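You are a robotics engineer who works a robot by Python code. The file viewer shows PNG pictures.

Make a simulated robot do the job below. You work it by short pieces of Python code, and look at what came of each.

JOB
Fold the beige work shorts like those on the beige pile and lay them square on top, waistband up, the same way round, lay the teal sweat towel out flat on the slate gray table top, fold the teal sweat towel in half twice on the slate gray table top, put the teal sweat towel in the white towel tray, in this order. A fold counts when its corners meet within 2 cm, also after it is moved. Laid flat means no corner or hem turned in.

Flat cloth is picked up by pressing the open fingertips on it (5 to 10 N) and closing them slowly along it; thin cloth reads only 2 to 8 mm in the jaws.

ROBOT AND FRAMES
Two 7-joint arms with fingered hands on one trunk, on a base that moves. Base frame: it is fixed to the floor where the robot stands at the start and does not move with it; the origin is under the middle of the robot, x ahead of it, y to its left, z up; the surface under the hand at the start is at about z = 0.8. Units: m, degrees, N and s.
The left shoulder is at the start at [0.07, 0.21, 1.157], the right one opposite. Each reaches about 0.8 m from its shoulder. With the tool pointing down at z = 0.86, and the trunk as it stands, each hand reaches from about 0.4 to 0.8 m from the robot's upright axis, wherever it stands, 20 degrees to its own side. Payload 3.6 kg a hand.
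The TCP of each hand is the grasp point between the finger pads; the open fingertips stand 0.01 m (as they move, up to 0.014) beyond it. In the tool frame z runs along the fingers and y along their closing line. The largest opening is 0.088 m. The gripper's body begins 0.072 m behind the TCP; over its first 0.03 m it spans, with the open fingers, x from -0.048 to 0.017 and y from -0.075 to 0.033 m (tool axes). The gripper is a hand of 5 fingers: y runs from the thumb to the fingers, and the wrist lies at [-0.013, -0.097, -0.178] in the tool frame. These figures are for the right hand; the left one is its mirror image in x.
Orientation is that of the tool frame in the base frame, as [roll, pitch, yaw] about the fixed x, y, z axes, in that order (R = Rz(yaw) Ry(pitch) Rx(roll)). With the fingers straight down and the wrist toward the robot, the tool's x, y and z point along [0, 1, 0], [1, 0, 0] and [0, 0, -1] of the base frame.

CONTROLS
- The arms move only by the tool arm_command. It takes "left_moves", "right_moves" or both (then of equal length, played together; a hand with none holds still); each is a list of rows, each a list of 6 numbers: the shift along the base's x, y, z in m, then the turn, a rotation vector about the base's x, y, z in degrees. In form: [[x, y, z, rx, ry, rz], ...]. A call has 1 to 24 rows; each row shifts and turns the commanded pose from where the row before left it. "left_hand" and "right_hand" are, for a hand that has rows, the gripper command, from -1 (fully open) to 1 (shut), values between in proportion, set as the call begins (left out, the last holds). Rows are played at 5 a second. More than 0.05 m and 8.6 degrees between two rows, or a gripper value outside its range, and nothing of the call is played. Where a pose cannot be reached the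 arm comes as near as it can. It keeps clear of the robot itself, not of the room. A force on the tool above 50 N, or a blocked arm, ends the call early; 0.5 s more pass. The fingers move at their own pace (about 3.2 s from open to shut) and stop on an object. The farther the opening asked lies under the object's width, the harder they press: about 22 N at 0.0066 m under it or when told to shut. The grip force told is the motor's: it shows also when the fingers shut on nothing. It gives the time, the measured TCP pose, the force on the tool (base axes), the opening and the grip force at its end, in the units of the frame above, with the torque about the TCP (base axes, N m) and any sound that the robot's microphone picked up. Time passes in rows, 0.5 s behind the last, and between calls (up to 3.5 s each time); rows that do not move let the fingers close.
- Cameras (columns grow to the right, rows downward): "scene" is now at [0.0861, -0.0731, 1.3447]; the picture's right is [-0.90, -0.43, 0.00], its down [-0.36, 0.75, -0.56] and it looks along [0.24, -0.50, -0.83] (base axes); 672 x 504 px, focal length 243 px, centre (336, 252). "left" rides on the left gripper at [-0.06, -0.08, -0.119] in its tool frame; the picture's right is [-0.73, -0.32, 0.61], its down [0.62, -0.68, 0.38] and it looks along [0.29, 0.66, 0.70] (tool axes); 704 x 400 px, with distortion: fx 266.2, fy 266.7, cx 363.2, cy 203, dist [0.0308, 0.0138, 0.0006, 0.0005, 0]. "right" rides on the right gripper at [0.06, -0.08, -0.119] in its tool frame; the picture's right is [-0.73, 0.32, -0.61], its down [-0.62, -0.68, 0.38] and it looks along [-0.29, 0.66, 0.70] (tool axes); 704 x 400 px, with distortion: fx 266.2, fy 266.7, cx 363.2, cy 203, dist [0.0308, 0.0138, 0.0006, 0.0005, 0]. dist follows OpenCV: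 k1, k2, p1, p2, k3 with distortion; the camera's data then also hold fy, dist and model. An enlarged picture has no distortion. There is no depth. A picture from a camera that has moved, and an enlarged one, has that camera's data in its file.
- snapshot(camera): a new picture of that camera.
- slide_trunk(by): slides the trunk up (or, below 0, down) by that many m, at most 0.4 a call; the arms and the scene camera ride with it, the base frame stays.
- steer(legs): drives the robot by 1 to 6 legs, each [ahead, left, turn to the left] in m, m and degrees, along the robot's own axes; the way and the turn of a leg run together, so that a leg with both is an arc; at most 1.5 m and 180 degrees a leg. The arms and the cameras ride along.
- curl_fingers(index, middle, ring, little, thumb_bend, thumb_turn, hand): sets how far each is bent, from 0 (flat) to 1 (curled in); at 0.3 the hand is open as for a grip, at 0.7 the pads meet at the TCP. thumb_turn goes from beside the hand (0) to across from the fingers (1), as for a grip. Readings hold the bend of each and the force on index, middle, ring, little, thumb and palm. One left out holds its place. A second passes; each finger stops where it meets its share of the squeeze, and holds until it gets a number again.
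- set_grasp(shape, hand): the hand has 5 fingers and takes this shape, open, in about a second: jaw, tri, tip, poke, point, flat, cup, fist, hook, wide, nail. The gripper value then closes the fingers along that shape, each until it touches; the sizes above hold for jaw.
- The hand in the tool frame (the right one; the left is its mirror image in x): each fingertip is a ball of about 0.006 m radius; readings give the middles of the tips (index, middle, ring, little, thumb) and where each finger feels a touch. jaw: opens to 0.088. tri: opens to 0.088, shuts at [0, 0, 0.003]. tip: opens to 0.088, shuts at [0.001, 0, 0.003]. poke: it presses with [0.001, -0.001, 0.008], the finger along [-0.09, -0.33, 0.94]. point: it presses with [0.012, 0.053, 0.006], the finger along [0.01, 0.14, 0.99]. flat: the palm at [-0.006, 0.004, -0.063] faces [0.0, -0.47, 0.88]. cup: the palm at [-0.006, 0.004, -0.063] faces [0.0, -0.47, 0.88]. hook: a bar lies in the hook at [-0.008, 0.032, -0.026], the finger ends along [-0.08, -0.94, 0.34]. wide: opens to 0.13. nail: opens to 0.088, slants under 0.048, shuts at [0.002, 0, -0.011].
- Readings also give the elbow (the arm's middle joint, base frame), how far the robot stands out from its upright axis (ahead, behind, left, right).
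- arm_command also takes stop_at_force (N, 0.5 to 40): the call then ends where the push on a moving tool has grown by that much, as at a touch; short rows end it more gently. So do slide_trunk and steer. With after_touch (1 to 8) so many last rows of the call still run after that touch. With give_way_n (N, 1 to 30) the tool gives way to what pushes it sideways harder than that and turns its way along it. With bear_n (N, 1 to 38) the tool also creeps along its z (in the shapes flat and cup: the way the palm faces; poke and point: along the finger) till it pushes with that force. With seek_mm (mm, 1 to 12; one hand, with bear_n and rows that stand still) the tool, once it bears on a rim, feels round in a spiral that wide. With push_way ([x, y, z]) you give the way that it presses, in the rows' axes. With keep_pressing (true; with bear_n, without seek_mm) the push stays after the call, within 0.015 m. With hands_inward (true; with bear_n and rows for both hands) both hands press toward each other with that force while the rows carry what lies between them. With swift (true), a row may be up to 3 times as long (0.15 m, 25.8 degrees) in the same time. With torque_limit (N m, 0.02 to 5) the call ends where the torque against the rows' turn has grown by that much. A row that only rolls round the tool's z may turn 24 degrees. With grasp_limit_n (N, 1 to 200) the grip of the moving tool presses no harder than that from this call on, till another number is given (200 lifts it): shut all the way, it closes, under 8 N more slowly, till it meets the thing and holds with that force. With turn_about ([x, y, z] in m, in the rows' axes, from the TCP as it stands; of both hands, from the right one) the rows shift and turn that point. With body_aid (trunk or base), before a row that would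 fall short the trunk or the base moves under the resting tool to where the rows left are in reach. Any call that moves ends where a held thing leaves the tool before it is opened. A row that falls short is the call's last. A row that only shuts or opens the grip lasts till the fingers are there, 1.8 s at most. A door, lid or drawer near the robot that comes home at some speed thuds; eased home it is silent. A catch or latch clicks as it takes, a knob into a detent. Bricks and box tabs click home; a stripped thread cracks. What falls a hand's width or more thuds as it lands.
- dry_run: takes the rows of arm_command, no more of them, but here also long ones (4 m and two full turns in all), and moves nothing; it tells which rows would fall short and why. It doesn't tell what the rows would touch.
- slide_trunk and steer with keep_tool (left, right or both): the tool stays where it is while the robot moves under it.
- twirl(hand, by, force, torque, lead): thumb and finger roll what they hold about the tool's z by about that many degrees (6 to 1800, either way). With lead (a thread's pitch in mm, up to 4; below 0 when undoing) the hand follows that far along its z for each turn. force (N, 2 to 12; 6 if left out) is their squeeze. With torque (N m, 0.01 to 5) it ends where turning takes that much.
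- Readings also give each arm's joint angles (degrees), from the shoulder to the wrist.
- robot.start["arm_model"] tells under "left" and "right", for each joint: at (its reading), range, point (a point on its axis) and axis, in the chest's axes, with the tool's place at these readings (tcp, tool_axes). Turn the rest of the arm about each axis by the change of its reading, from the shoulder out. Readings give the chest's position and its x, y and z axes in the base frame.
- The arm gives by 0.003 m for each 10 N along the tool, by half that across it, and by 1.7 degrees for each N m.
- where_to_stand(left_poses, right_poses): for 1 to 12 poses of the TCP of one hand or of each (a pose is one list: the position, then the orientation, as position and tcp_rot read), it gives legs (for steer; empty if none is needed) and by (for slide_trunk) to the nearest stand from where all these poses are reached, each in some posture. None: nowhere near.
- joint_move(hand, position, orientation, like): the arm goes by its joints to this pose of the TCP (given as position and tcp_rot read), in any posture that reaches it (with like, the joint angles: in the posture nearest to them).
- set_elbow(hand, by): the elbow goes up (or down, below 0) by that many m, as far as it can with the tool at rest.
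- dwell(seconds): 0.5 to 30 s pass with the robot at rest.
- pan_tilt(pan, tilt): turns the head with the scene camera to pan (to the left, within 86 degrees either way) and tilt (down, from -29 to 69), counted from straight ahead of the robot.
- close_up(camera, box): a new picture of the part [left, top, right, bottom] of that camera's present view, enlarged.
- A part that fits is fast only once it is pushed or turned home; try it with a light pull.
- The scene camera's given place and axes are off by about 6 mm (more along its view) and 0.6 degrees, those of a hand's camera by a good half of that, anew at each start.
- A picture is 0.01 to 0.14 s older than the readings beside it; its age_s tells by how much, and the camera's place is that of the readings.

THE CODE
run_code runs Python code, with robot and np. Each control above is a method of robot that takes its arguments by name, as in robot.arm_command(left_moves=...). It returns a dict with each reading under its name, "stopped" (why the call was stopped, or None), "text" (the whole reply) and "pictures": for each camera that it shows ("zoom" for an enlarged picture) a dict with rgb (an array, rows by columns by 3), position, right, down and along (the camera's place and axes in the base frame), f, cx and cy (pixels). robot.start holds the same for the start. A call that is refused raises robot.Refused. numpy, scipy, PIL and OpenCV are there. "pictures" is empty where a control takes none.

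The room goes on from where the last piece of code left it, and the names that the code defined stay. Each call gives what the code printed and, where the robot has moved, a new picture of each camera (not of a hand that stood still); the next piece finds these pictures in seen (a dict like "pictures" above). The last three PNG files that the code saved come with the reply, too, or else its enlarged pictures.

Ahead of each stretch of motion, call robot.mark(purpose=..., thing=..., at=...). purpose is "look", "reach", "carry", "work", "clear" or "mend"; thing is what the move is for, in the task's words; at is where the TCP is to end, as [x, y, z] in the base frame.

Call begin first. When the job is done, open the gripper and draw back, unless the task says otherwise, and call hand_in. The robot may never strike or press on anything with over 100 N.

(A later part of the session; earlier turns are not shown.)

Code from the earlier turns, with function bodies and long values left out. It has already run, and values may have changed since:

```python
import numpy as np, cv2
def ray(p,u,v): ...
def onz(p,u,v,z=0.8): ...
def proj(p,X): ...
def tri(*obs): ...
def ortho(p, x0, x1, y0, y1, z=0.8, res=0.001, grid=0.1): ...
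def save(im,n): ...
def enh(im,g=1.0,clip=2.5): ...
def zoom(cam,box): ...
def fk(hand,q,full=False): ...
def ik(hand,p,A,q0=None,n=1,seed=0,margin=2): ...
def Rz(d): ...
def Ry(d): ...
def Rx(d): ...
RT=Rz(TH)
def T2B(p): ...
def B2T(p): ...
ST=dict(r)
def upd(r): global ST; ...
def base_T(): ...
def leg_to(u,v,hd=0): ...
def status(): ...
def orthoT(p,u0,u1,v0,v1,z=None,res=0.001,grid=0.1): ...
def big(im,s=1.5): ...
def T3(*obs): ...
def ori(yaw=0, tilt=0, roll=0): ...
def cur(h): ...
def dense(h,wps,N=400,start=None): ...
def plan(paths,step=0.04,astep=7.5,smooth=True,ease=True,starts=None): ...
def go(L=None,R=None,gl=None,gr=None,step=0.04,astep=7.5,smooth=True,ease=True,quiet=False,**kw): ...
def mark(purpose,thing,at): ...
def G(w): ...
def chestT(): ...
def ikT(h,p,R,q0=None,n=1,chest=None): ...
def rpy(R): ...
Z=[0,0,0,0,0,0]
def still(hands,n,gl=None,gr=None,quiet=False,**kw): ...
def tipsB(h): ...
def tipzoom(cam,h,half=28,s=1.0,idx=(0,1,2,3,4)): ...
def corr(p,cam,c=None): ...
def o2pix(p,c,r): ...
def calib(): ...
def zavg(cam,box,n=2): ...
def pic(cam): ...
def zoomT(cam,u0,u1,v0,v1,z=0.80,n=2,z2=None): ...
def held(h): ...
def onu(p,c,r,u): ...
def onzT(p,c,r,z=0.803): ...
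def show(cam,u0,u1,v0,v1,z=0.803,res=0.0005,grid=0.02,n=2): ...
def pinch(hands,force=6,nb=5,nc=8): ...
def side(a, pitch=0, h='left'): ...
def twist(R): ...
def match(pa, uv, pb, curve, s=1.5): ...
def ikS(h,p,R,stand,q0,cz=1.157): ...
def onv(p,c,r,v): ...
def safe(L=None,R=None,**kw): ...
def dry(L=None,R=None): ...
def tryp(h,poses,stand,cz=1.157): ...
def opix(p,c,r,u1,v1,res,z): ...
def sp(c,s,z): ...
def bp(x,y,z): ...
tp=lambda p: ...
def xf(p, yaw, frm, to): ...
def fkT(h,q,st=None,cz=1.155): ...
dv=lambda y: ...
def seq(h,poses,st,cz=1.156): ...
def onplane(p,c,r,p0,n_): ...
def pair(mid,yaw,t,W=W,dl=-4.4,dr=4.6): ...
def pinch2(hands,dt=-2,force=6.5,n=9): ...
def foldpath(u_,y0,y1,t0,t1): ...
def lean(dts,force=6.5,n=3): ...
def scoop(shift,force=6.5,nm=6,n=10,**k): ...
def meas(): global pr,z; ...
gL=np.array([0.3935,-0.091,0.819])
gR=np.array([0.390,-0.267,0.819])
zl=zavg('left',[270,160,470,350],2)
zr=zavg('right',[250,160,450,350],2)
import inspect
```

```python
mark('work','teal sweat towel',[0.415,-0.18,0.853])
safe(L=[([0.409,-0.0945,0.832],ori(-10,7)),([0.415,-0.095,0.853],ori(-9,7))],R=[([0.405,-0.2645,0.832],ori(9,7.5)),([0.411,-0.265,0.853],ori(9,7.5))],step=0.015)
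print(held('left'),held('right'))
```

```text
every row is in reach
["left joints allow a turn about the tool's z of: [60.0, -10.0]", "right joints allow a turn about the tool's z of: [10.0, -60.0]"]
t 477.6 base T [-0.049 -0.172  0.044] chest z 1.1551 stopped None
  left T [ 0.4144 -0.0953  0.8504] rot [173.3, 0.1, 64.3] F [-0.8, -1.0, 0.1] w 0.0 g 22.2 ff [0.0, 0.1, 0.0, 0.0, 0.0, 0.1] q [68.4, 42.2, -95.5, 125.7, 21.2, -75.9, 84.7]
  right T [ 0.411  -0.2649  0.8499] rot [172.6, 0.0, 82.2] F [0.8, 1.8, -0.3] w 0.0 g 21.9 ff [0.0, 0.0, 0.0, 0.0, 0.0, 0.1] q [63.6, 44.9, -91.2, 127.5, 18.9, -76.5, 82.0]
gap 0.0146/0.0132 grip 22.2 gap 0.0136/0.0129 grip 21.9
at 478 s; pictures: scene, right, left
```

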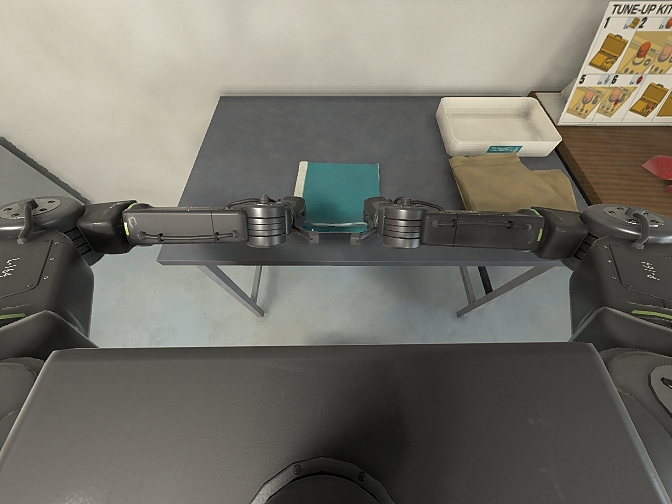

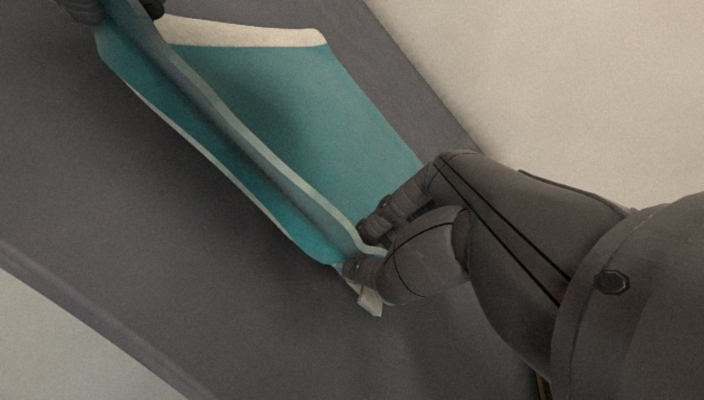

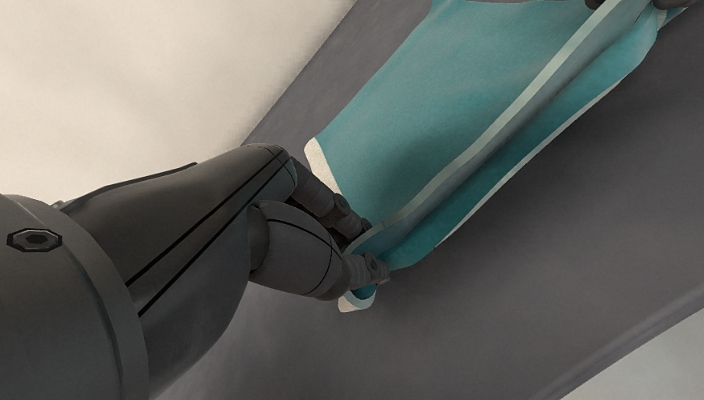

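```python
a=zavg('left',[290,180,460,340],3); save(enh(a['rgb']),'a.png')
b=zavg('right',[280,190,450,340],3); save(enh(b['rgb']),'b.png')
z=zoomT('scene',0.33,0.74,-0.38,0.0,0.80,3); save(z['rgb'],'c.png')
```

```text
at 478 s; pictures: a.png, b.png, c.png
```

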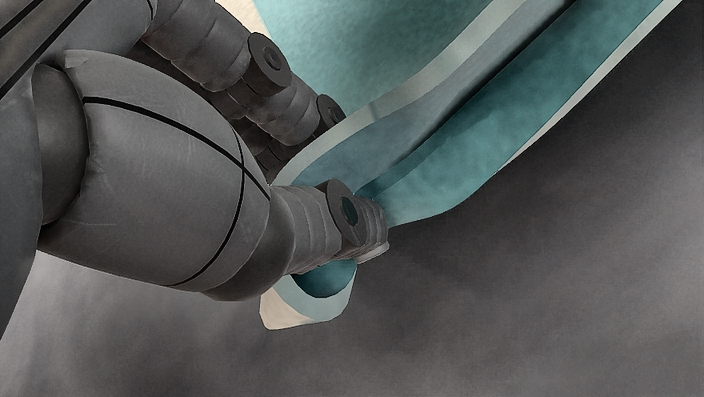

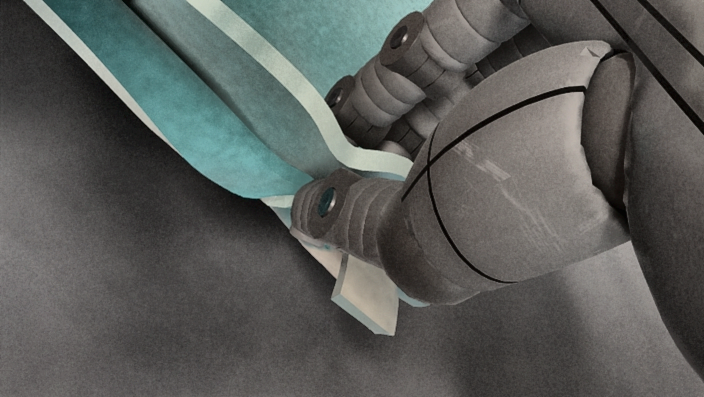

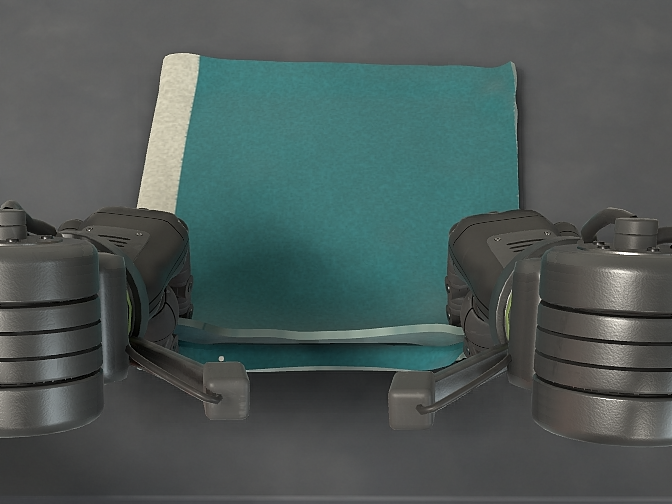

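```python
save(orthoT(z,0.35,0.74,-0.38,0.0,0.807,0.0005,0.02),'a.png')
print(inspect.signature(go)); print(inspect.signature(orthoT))
```

```text
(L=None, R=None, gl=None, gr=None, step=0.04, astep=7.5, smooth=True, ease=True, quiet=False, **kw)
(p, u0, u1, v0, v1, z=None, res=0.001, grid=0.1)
at 478 s; pictures: a.png
```

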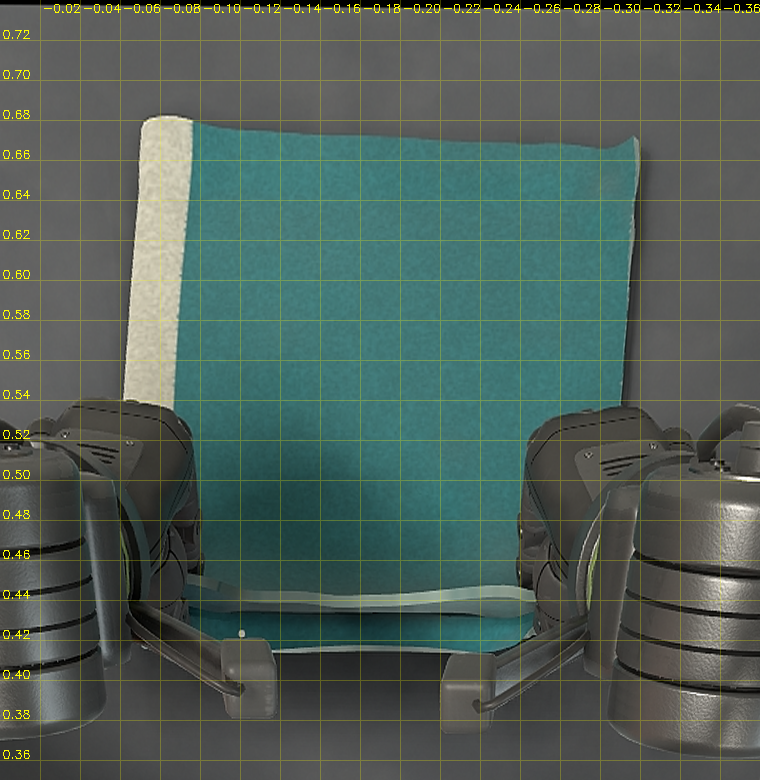

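```python
bT=base_T()
def arcL(t_end=-8):
    return [([0.450,-0.098,0.892],ori(-9,10)),([0.53,-0.103,0.920],ori(-9,6)),([0.60,-0.108,0.895],ori(-9,-2)),([0.632,-0.111,0.850],ori(-9,t_end)),([0.652,-0.112,0.828],ori(-9,t_end))]
def arcR(t_end=-8):
    return [([0.446,-0.268,0.892],ori(8,10)),([0.525,-0.273,0.920],ori(7,6)),([0.593,-0.278,0.895],ori(6,-2)),([0.624,-0.281,0.850],ori(5,t_end)),([0.644,-0.282,0.828],ori(5,t_end))]
print(seq('left',arcL(),bT)); print(seq('right',arcR(),bT))
r=dry(arcL(),arcR()); print(r['text'])
```

```text
0.0/40/121/-74 0.0/33/102/-67 0.0/21/73/-61 0.0/9/46/-57 0.0/0/25/-52
0.0/45/123/-74 0.0/39/105/-69 0.0/28/78/-64 0.0/18/56/-61 0.0/12/42/-56
every row is in reach
every row is in reach
left fingertips at the last pose, as now bent (base frame): [[0.594, -0.302, 0.823], [0.599, -0.289, 0.823], [0.602, -0.273, 0.828], [0.61, -0.263, 0.838], [0.583, -0.291, 0.826]]
right fingertips at the last pose, as now bent (base frame): [[0.541, -0.452, 0.823], [0.538, -0.466, 0.824], [0.529, -0.478, 0.827], [0.529, -0.491, 0.838], [0.527, -0.455, 0.827]]
at 478 s; pictures: scene
```

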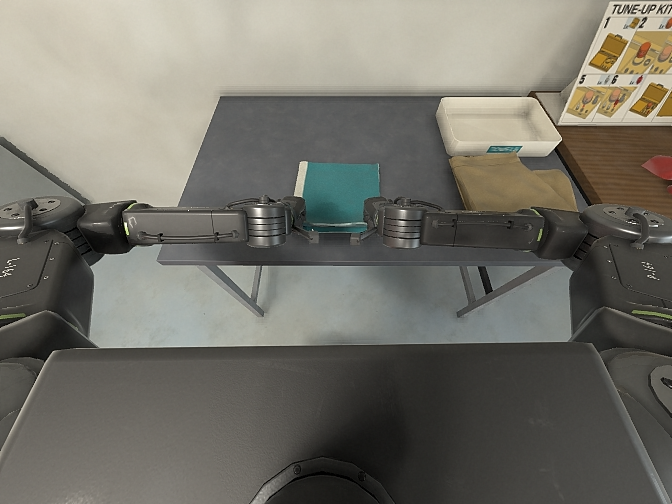

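```python
L=[([0.450,-0.098,0.892],ori(-9,10)),([0.53,-0.103,0.918],ori(-8,7)),([0.598,-0.108,0.893],ori(-7,1)),([0.632,-0.111,0.848],ori(-6,-4))]
R=[([0.446,-0.268,0.892],ori(8,10)),([0.525,-0.273,0.918],ori(6,7)),([0.591,-0.278,0.893],ori(4,1)),([0.624,-0.281,0.848],ori(3,-4))]
print(seq('left',L+[([0.655,-0.112,0.828],ori(-6,-4))],bT))
mark('work','teal sweat towel',[0.628,-0.196,0.848])
safe(L=L,R=R,step=0.022)
print(held('left'),held('right'))
```

```text
0.0/40/121/-74 0.0/33/102/-68 0.0/23/76/-61 0.0/12/53/-56 0.0/4/35/-50
every row is in reach
["left joints allow a turn about the tool's z of: [50.0, -50.0]", "right joints allow a turn about the tool's z of: [60.0, -60.0]"]
t 480.8 base T [-0.049 -0.172  0.044] chest z 1.1557 stopped None
  left T [ 0.633  -0.1106  0.8473] rot [-176.4, -0.2, 67.3] F [-0.7, -2.1, 0.8] w 0.0 g 22.0 ff [0.0, 0.0, 0.0, 0.1, 0.0, 0.1] q [75.8, 14.7, -87.8, 57.5, 55.2, -56.0, 46.0]
  right T [ 0.6242 -0.2813  0.8479] rot [-175.9, -0.1, 76.3] F [0.2, 2.8, -0.2] w 0.0 g 22.1 ff [0.0, 0.0, 0.1, 0.1, 0.1, 0.0] q [73.5, 22.3, -83.9, 65.0, 52.3, -59.1, 47.9]
gap 0.0150/0.0136 grip 22.0 gap 0.0131/0.0129 grip 22.1
at 481 s; pictures: scene, right, left
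```

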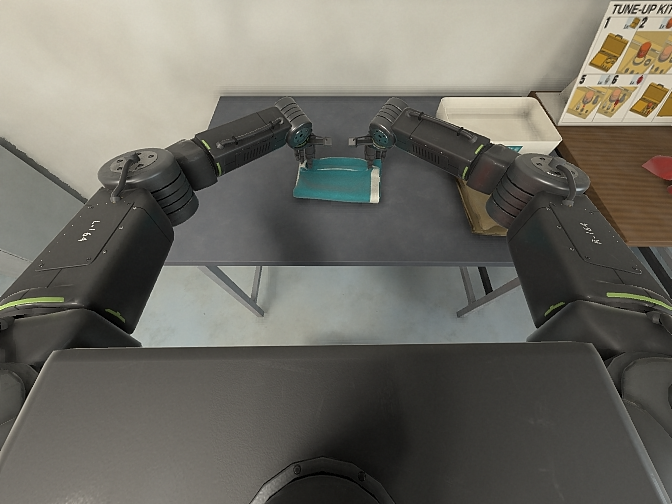

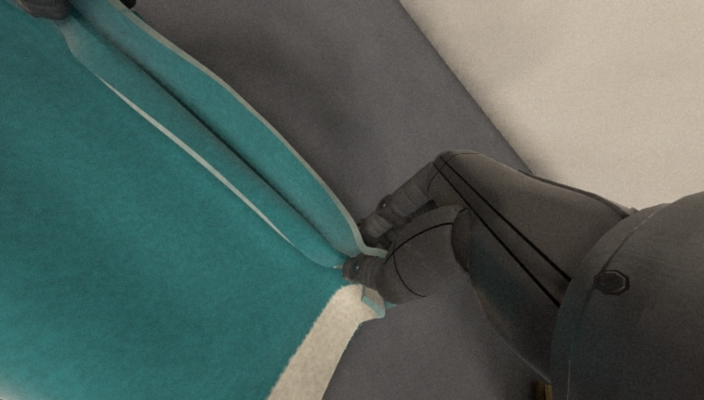

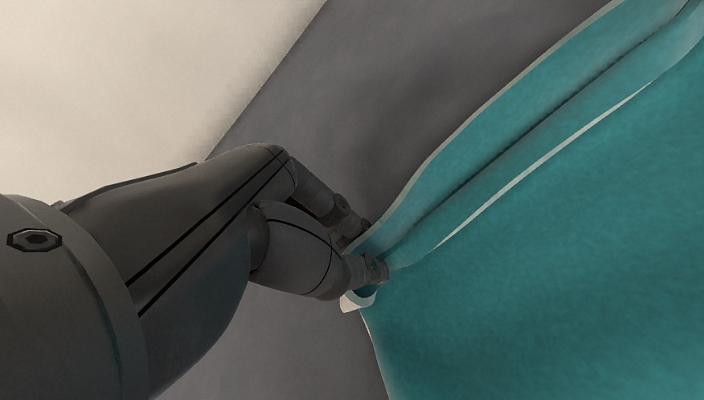

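```python
z=zoomT('scene',0.48,0.76,-0.36,-0.02,0.80,4,0.86); save(z['rgb'],'a.png')
a=zavg('left',[290,190,490,340],3); save(enh(a['rgb']),'b.png')
b=zavg('right',[240,190,440,340],3); save(enh(b['rgb']),'c.png')
```

```text
at 481 s; pictures: a.png, b.png, c.png
```

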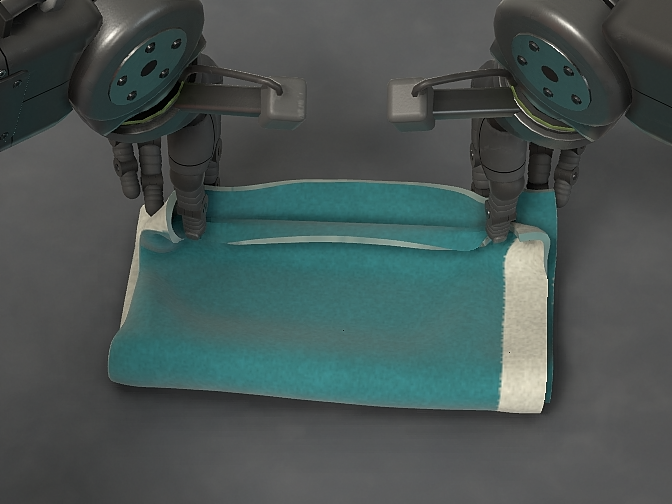

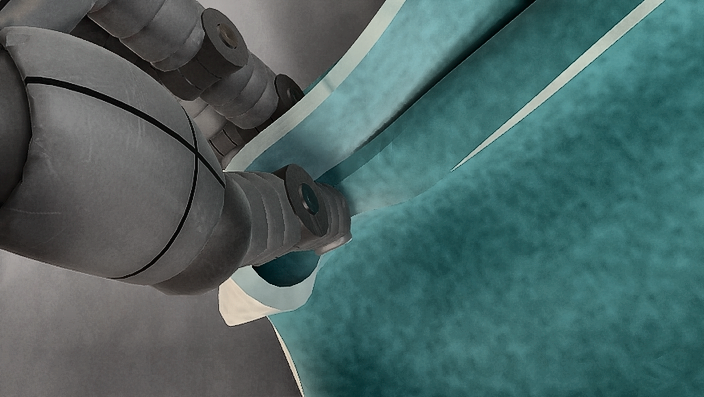

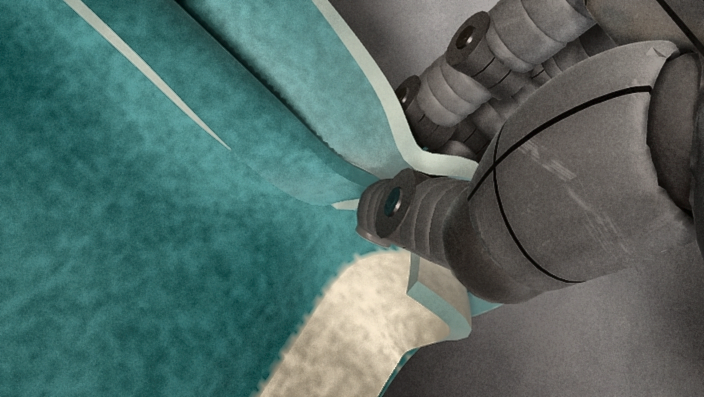

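```python
save(orthoT(z,0.48,0.76,-0.36,-0.02,0.811,0.0004,0.02),'a.png')
pl=pic('left'); pr=pic('right')
save(orthoT(pl,0.48,0.76,-0.36,-0.02,0.811,0.0005,0.02),'b.png')
save(orthoT(pr,0.48,0.76,-0.36,-0.02,0.811,0.0005,0.02),'c.png')
print(B2T(z['position']),B2T(pl['position']),B2T(pr['position']))
```

```text
[ 0.0682 -0.1799  1.3547] [ 0.555  -0.1641  0.9688] [ 0.5488 -0.2224  0.9755]
at 481 s; pictures: a.png, b.png, c.png
```

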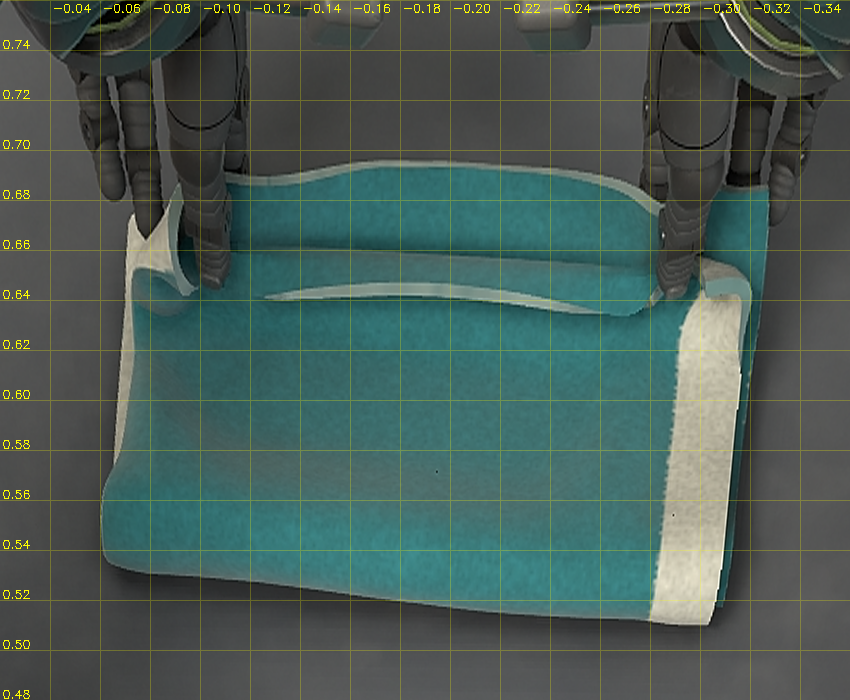

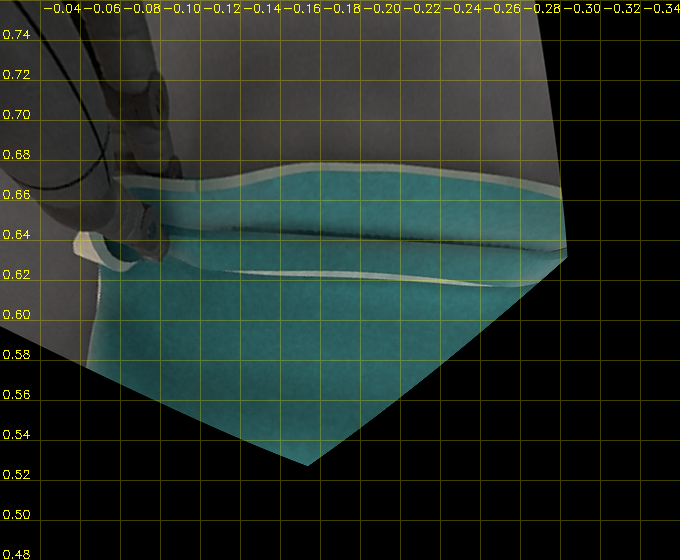

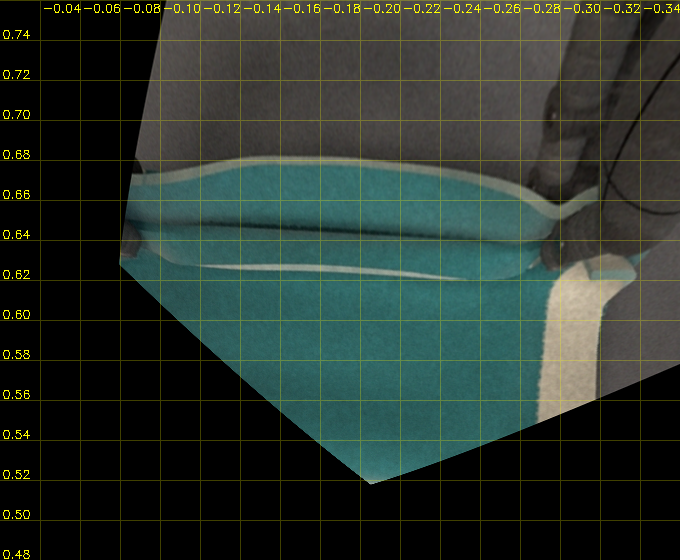

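```python
mark('work','teal sweat towel',[0.645,-0.197,0.831])
safe(L=[([0.644,-0.1115,0.831],ori(-5,-4))],R=[([0.645,-0.2825,0.831],ori(4,-4))],step=0.009)
print(held('left'),held('right'))
z=zoomT('scene',0.48,0.76,-0.36,-0.02,0.80,4,0.86)
save(orthoT(z,0.48,0.76,-0.36,-0.02,0.811,0.0004,0.02),'a.png')
pr=pic('right');save(orthoT(pr,0.48,0.76,-0.36,-0.02,0.811,0.0005,0.02),'c.png')
```

```text
every row is in reach
["left joints allow a turn about the tool's z of: [40.0, -40.0]", "right joints allow a turn about the tool's z of: [50.0, -40.0]"]
t 482.2 base T [-0.049 -0.172  0.044] chest z 1.1557 stopped None
  left T [ 0.6443 -0.1115  0.832 ] rot [-175.8, -0.2, 68.2] F [-1.2, -2.1, 1.8] w 0.0 g 22.5 ff [0.0, 0.0, 0.0, 0.0, 0.0, 0.0] q [74.5, 10.6, -87.2, 48.8, 56.4, -53.7, 42.4]
  right T [ 0.6452 -0.2827  0.8309] rot [-176.0, 0.2, 77.3] F [0.0, 2.6, 0.5] w 0.0 g 22.8 ff [0.0, 0.0, 0.0, 0.0, 0.0, 0.1] q [72.5, 17.4, -83.3, 53.8, 54.3, -54.5, 40.9]
gap 0.0139/0.0125 grip 22.5 gap 0.0131/0.0129 grip 22.8
at 482 s; pictures: scene, right, left, a.png, c.png
```

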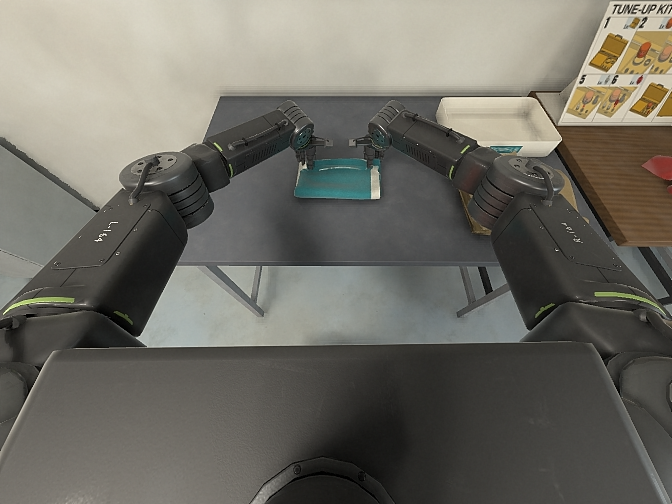

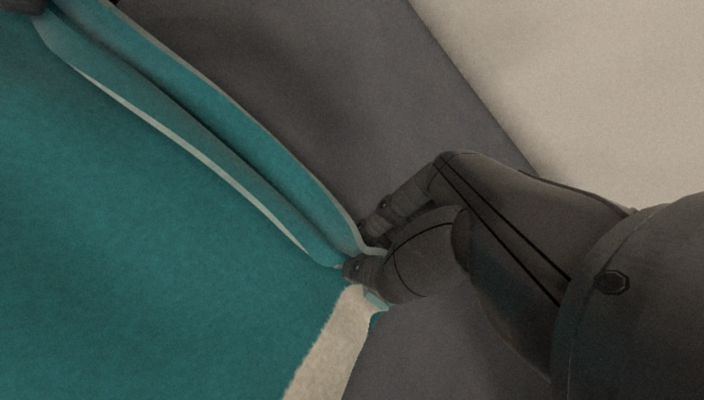

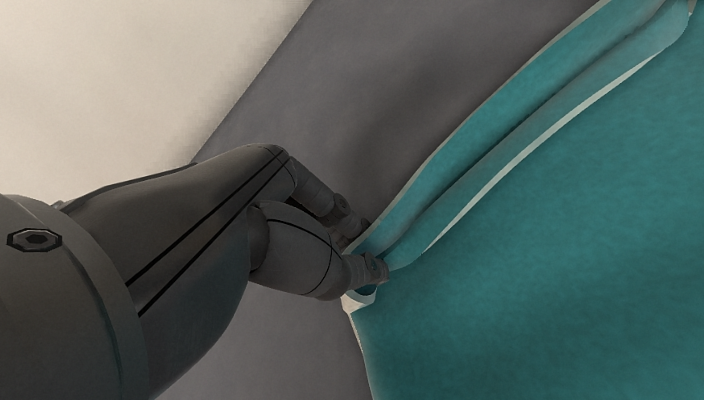

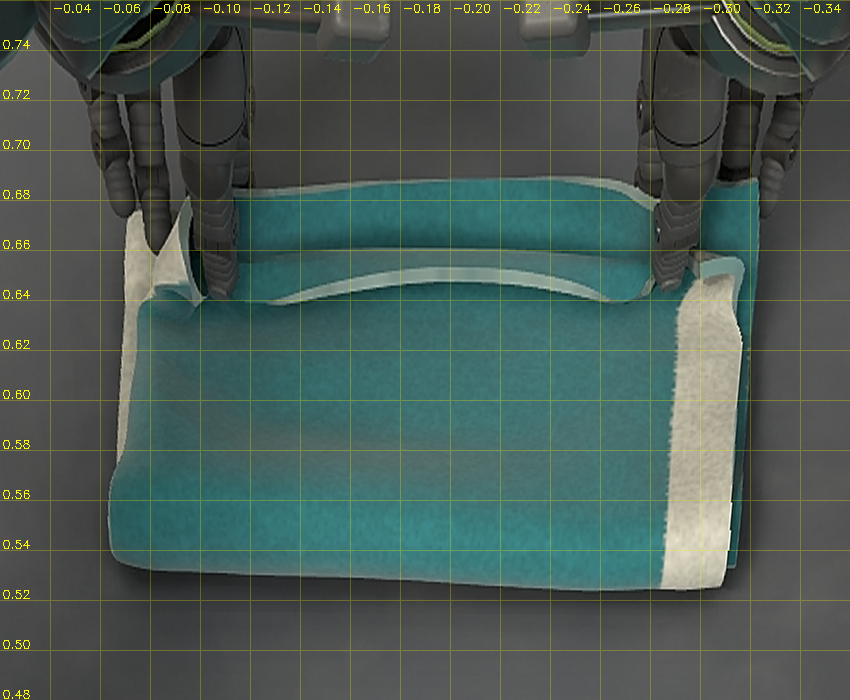

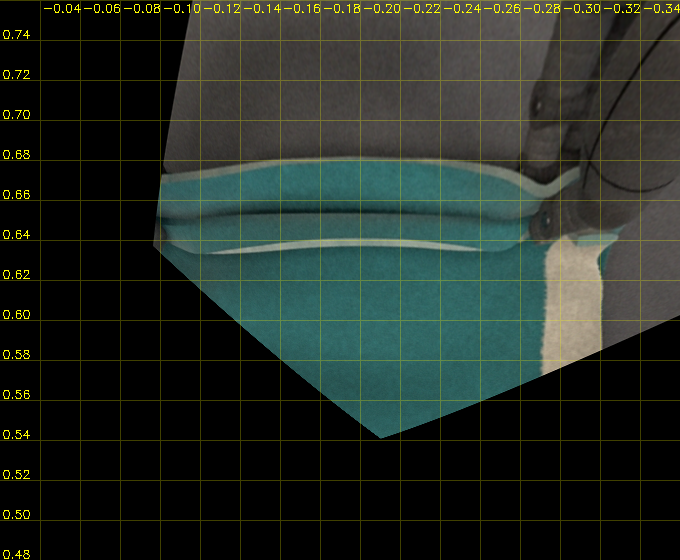

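```python
mark('clear','teal sweat towel',[0.647,-0.197,0.836])
r=upd(robot.arm_command(left_moves=[Z]*3+[[0,0,0.001,0,0,0]]*4+[Z]*2,right_moves=[Z]*3+[[0,0,0.001,0,0,0]]*4+[Z]*2,left_hand=G(0.058),right_hand=G(0.058)))
status()
z=zoomT('scene',0.48,0.76,-0.36,-0.02,0.80,4,0.86); save(z['rgb'],'a.png')
```

```text
t 484.8 base T [-0.049 -0.172  0.044] chest z 1.1557 stopped None
  left T [ 0.6442 -0.1111  0.8351] rot [-175.8, -0.2, 68.2] F [0.2, 0.0, 0.1] w 0.0573 g 0.0 ff [0.1, 0.1, 0.1, 0.1, 0.1, 0.1] q [74.8, 11.0, -87.1, 49.5, 56.3, -54.2, 42.7]
  right T [ 0.6455 -0.2834  0.8348] rot [-176.0, 0.2, 77.2] F [-0.4, 0.6, -0.3] w 0.0559 g 0.1 ff [0.0, 0.1, 0.0, 0.0, 0.0, 0.0] q [72.8, 17.8, -83.1, 54.4, 54.3, -55.0, 41.0]
at 485 s; pictures: scene, right, left, a.png
```

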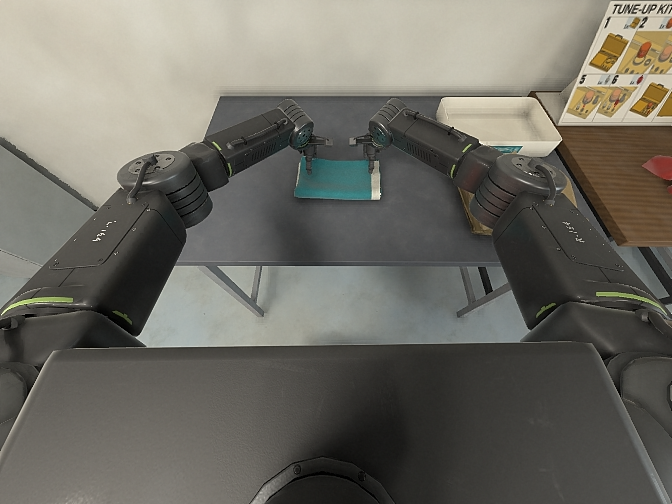

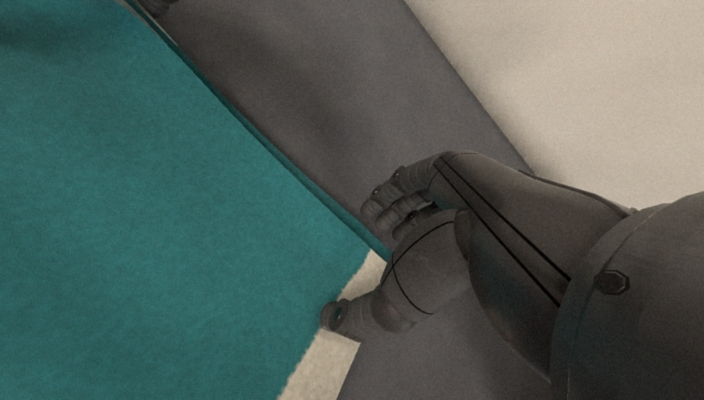

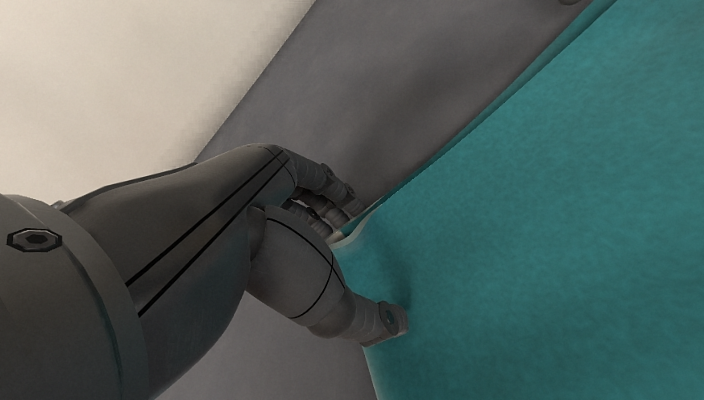

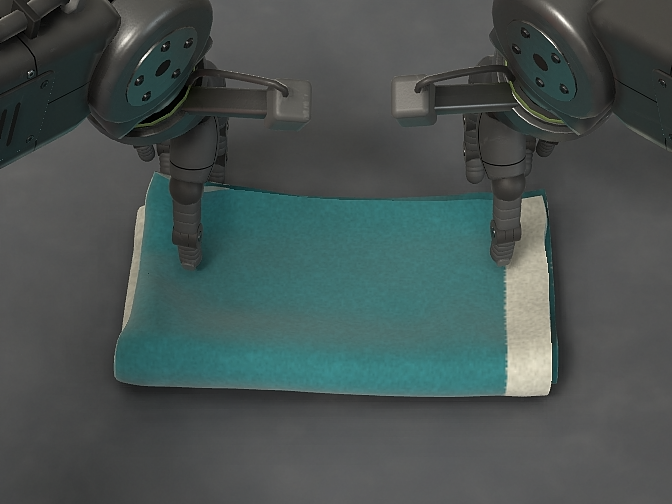

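```python
status()
a=zavg('left',[280,150,420,280],3); save(enh(a['rgb']),'b.png')
z=zoomT('scene',0.62,0.72,-0.15,-0.04,0.80,4,0.86); save(enh(z['rgb']),'a.png')
print(np.round(tipsB('left')@RT,4))
```

```text
t 484.8 base T [-0.049 -0.172  0.044] chest z 1.1557 stopped None
  left T [ 0.6442 -0.1111  0.8351] rot [-175.8, -0.2, 68.2] F [0.2, 0.0, 0.1] w 0.0573 g 0.0 ff [0.1, 0.1, 0.1, 0.1, 0.1, 0.1] q [74.8, 11.0, -87.1, 49.5, 56.3, -54.2, 42.7]
  right T [ 0.6455 -0.2834  0.8348] rot [-176.0, 0.2, 77.2] F [-0.4, 0.6, -0.3] w 0.0559 g 0.1 ff [0.0, 0.1, 0.0, 0.0, 0.0, 0.0] q [72.8, 17.8, -83.1, 54.4, 54.3, -55.0, 41.0]
[[ 0.6785 -0.1194  0.8292]
 [ 0.6797 -0.1059  0.8287]
 [ 0.681  -0.0916  0.8321]
 [ 0.6848 -0.0783  0.8437]
 [ 0.6077 -0.1076  0.8354]]
at 485 s; pictures: b.png, a.png
```

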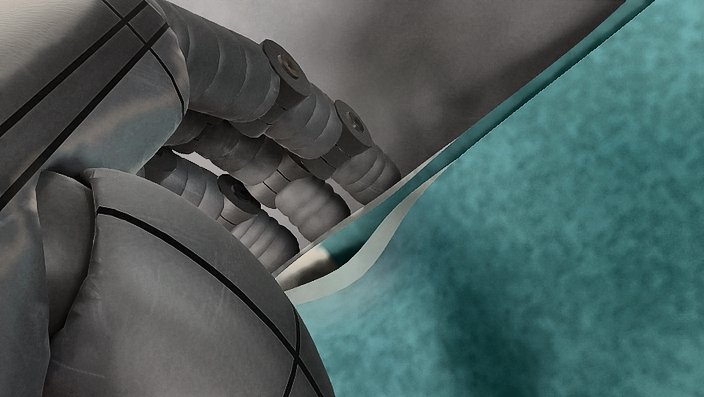

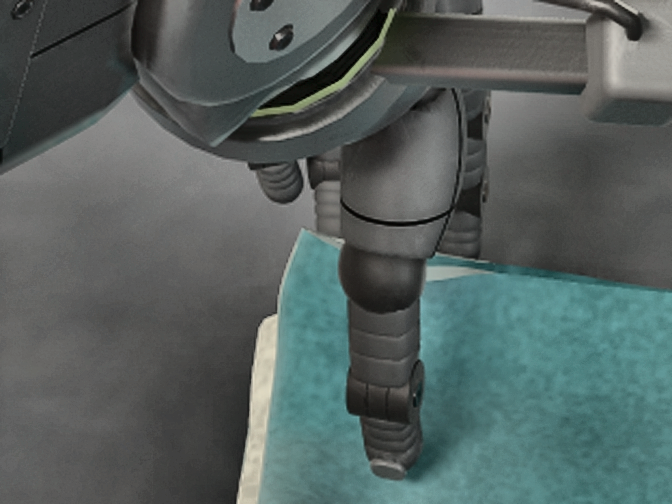

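```python
mark('clear','teal sweat towel',[0.65,-0.197,0.875])
safe(L=[([0.652,-0.111,0.840],ori(-5,-2)),([0.654,-0.111,0.875],ori(-5,4))],R=[([0.648,-0.283,0.842],ori(4,-2)),([0.648,-0.283,0.875],ori(4,4))],gl=G(0.07),gr=G(0.058),step=0.008)
z=zoomT('scene',0.48,0.76,-0.36,-0.02,0.80,4,0.86); save(z['rgb'],'a.png')
save(orthoT(z,0.48,0.76,-0.36,-0.02,0.811,0.0004,0.02),'b.png')
```

```text
every row is in reach
["left joints allow a turn about the tool's z of: [50.0, -50.0]", "right joints allow a turn about the tool's z of: [70.0, -60.0]"]
t 486.7 base T [-0.049 -0.172  0.044] chest z 1.1556 stopped None
  left T [ 0.6536 -0.1113  0.8749] rot [176.2, 0.4, 68.2] F [-0.1, 0.0, -0.1] w 0.0692 g 0.1 ff [0.0, 0.0, 0.0, 0.0, 0.0, 0.0] q [78.0, 16.2, -89.3, 60.3, 49.9, -52.4, 52.4]
  right T [ 0.6479 -0.283   0.8752] rot [175.9, -0.2, 77.2] F [0.4, 0.6, -0.3] w 0.0559 g 0.0 ff [0.0, 0.1, 0.0, 0.0, 0.0, 0.1] q [75.2, 23.8, -84.5, 67.2, 46.7, -54.3, 51.3]
at 487 s; pictures: scene, right, left, a.png, b.png
```

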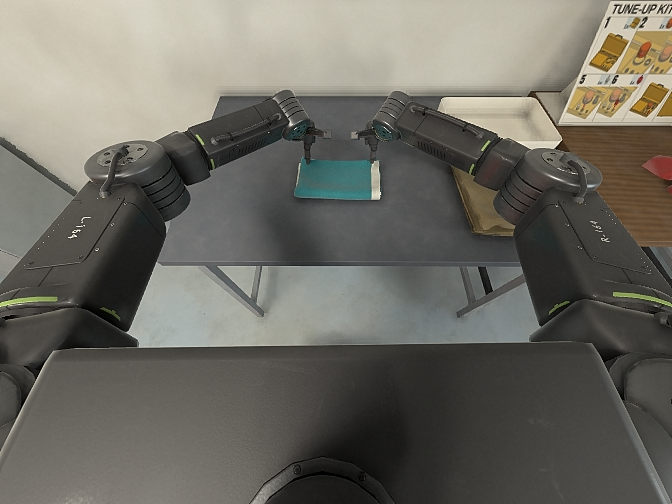

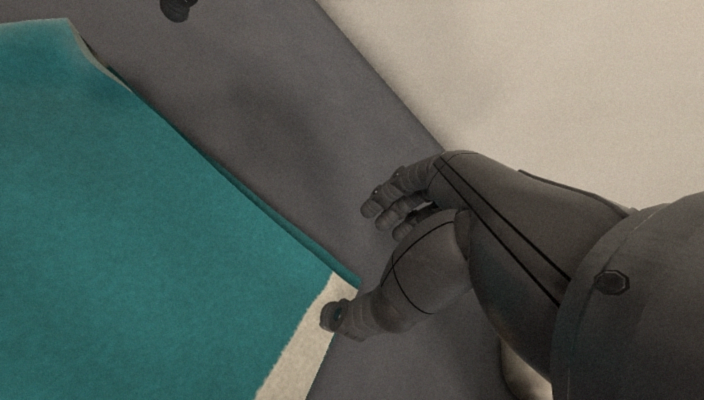

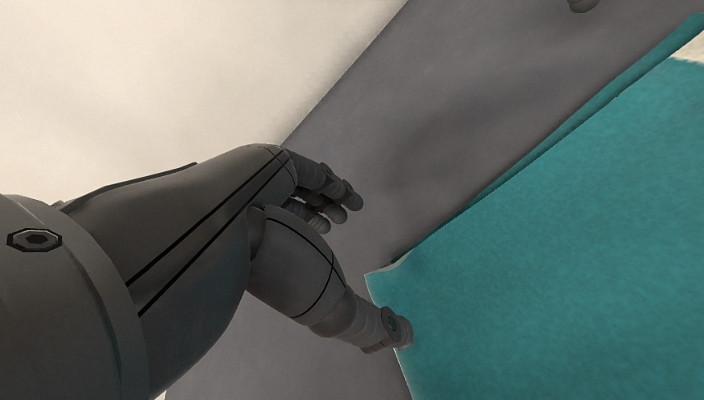

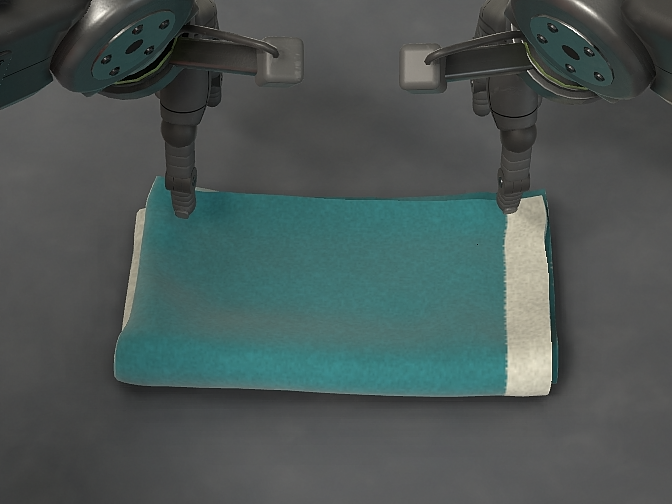

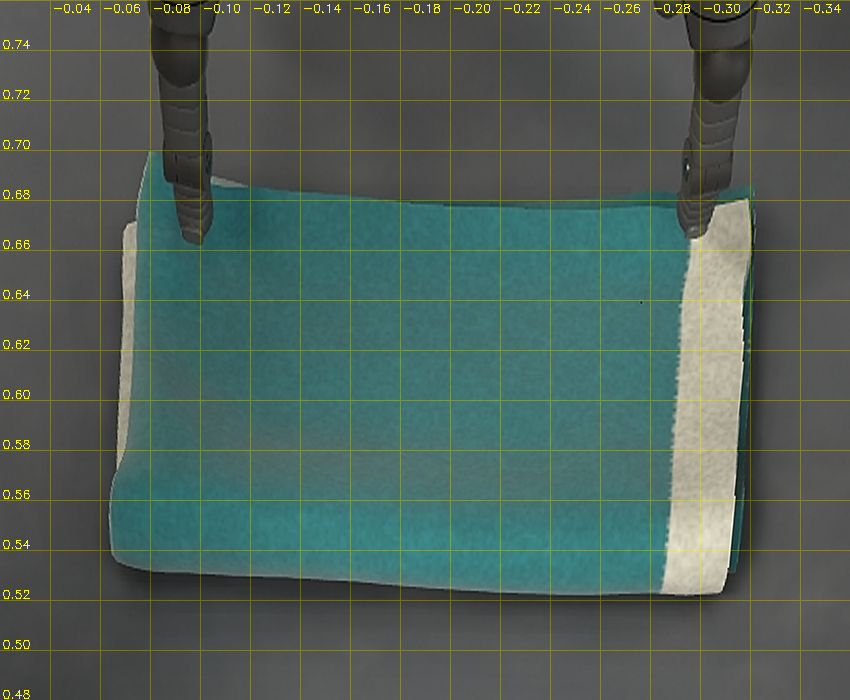

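```python
zs=zoomT('scene',0.64,0.72,-0.13,-0.05,0.80,4,0.84); save(enh(zs['rgb']),'a.png')
zl=zavg('left',[335,240,435,310],4); save(enh(zl['rgb']),'b.png')
zr=zavg('right',[20,0,160,100],4); save(enh(zr['rgb']),'c.png')
```

```text
at 487 s; pictures: a.png, b.png, c.png
```

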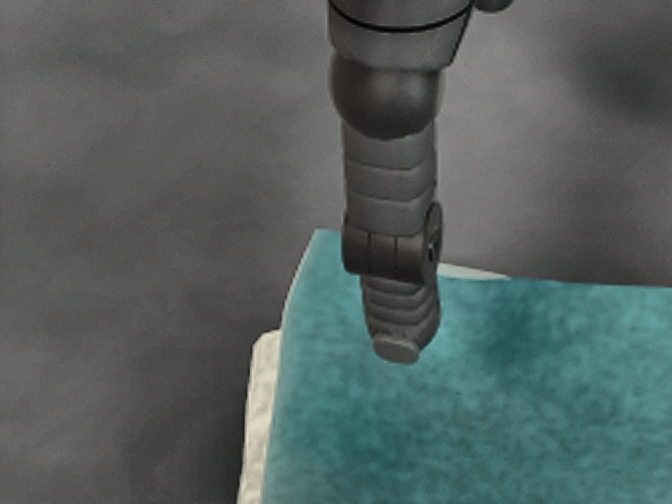

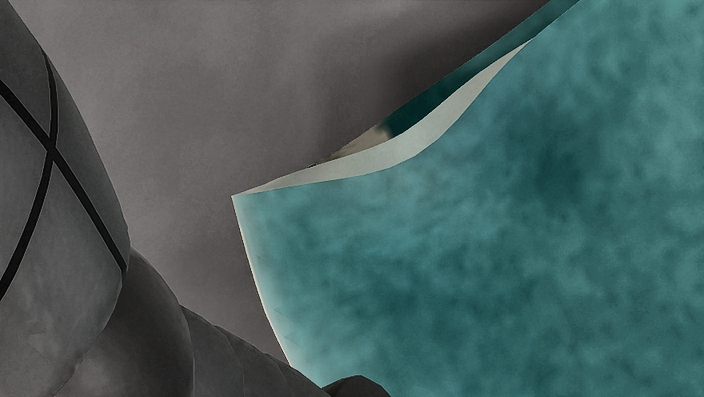

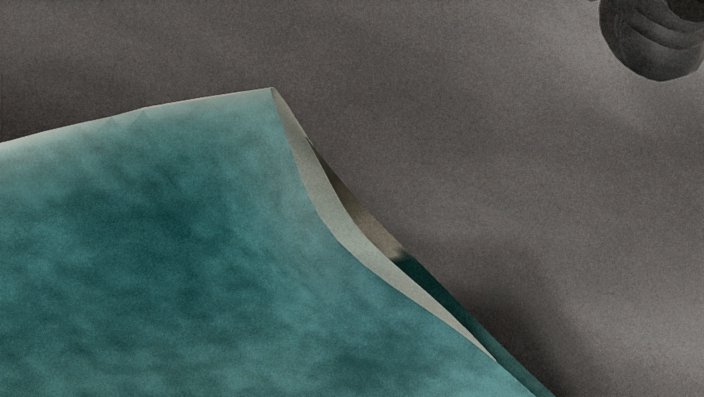

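```python
print('top L scene-left',T3((zs,316,229),(zl,232,196)))
print('top L scene-right',T3((zs,316,229),(zr,272,88)))
print('top L left-right',T3((zl,232,196),(zr,272,88)))
for zz in (0.803,0.807,0.811): print('low L',zz,onzT(zs,256,338,zz),onzT(zs,280,330,zz))
zs2=zoomT('scene',0.64,0.72,-0.35,-0.27,0.80,4,0.84); save(enh(zs2['rgb']),'a.png')
zl2=zavg('left',[620,0,704,90],4); save(enh(zl2['rgb']),'b.png')
zr2=zavg('right',[290,240,390,310],4); save(enh(zr2['rgb']),'c.png')
```

```text
top L scene-left (array([ 0.6743, -0.0836,  0.8329]), array([0.0004, 0.0004]))
top L scene-right (array([ 0.6743, -0.0836,  0.8334]), array([0.0007, 0.0007]))
top L left-right (array([ 0.674 , -0.0839,  0.8343]), array([0.0003, 0.0003]))
low L 0.803 [ 0.6778 -0.0682  0.803 ] [ 0.68   -0.0728  0.803 ]
low L 0.807 [ 0.6734 -0.069   0.807 ] [ 0.6756 -0.0736  0.807 ]
low L 0.811 [ 0.669  -0.0698  0.811 ] [ 0.6711 -0.0743  0.811 ]
at 487 s; pictures: a.png, b.png, c.png
```

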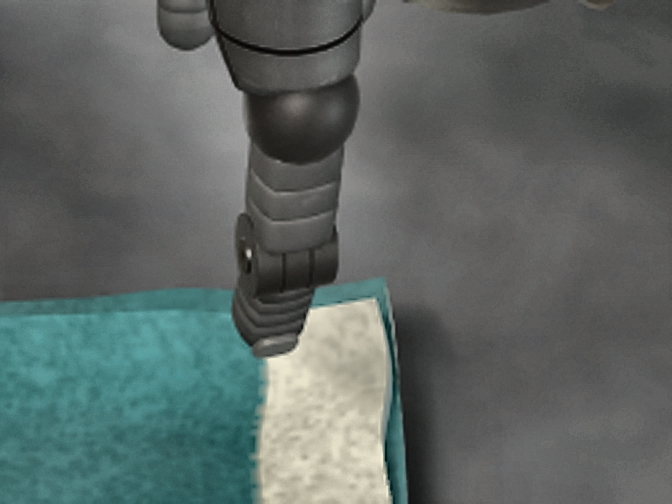

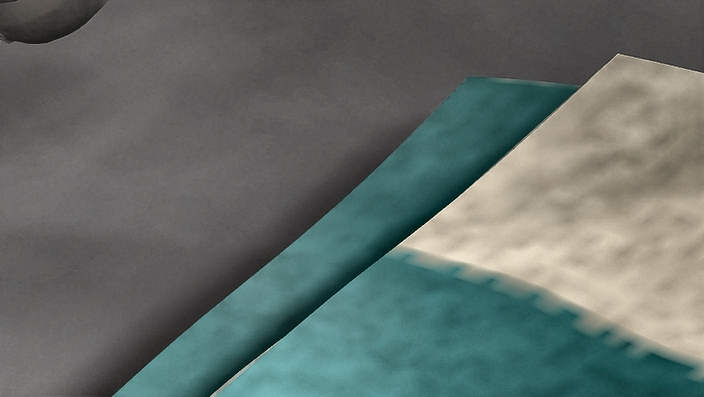

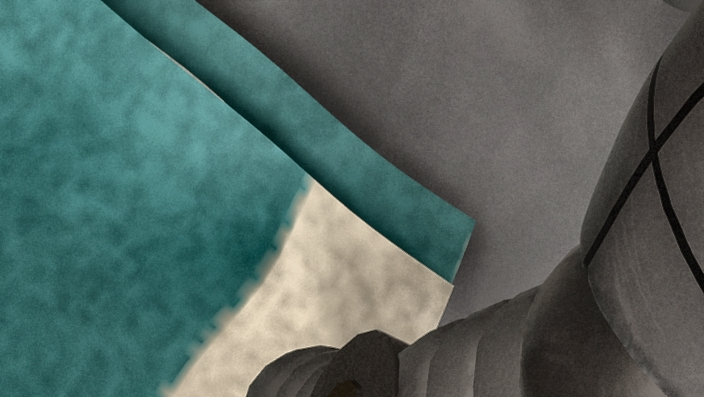

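```python
print('outer',T3((zs2,376,298),(zl2,618,54)),T3((zs2,376,298),(zr2,454,286)),T3((zl2,618,54),(zr2,454,286)))
print('inner',T3((zs2,385,278),(zl2,468,77)),T3((zs2,385,278),(zr2,474,221)),T3((zl2,468,77),(zr2,474,221)))
# near corners
zs3=zoomT('scene',0.50,0.60,-0.14,-0.04,0.80,4,0.84); save(enh(zs3['rgb']),'a.png')
zs4=zoomT('scene',0.50,0.60,-0.35,-0.25,0.80,4,0.84); save(enh(zs4['rgb']),'b.png')
```

```text
outer (array([ 0.6548, -0.3136,  0.8331]), array([0.0003, 0.0003])) (array([ 0.6583, -0.3147,  0.8307]), array([0.0004, 0.0004])) (array([ 0.6548, -0.3124,  0.8347]), array([0.001, 0.001]))
inner (array([ 0.6719, -0.3185,  0.8229]), array([0.0002, 0.0002])) (array([ 0.6759, -0.3196,  0.82  ]), array([0.0003, 0.0003])) (array([ 0.6713, -0.3168,  0.8252]), array([0.001, 0.001]))
at 487 s; pictures: a.png, b.png
```

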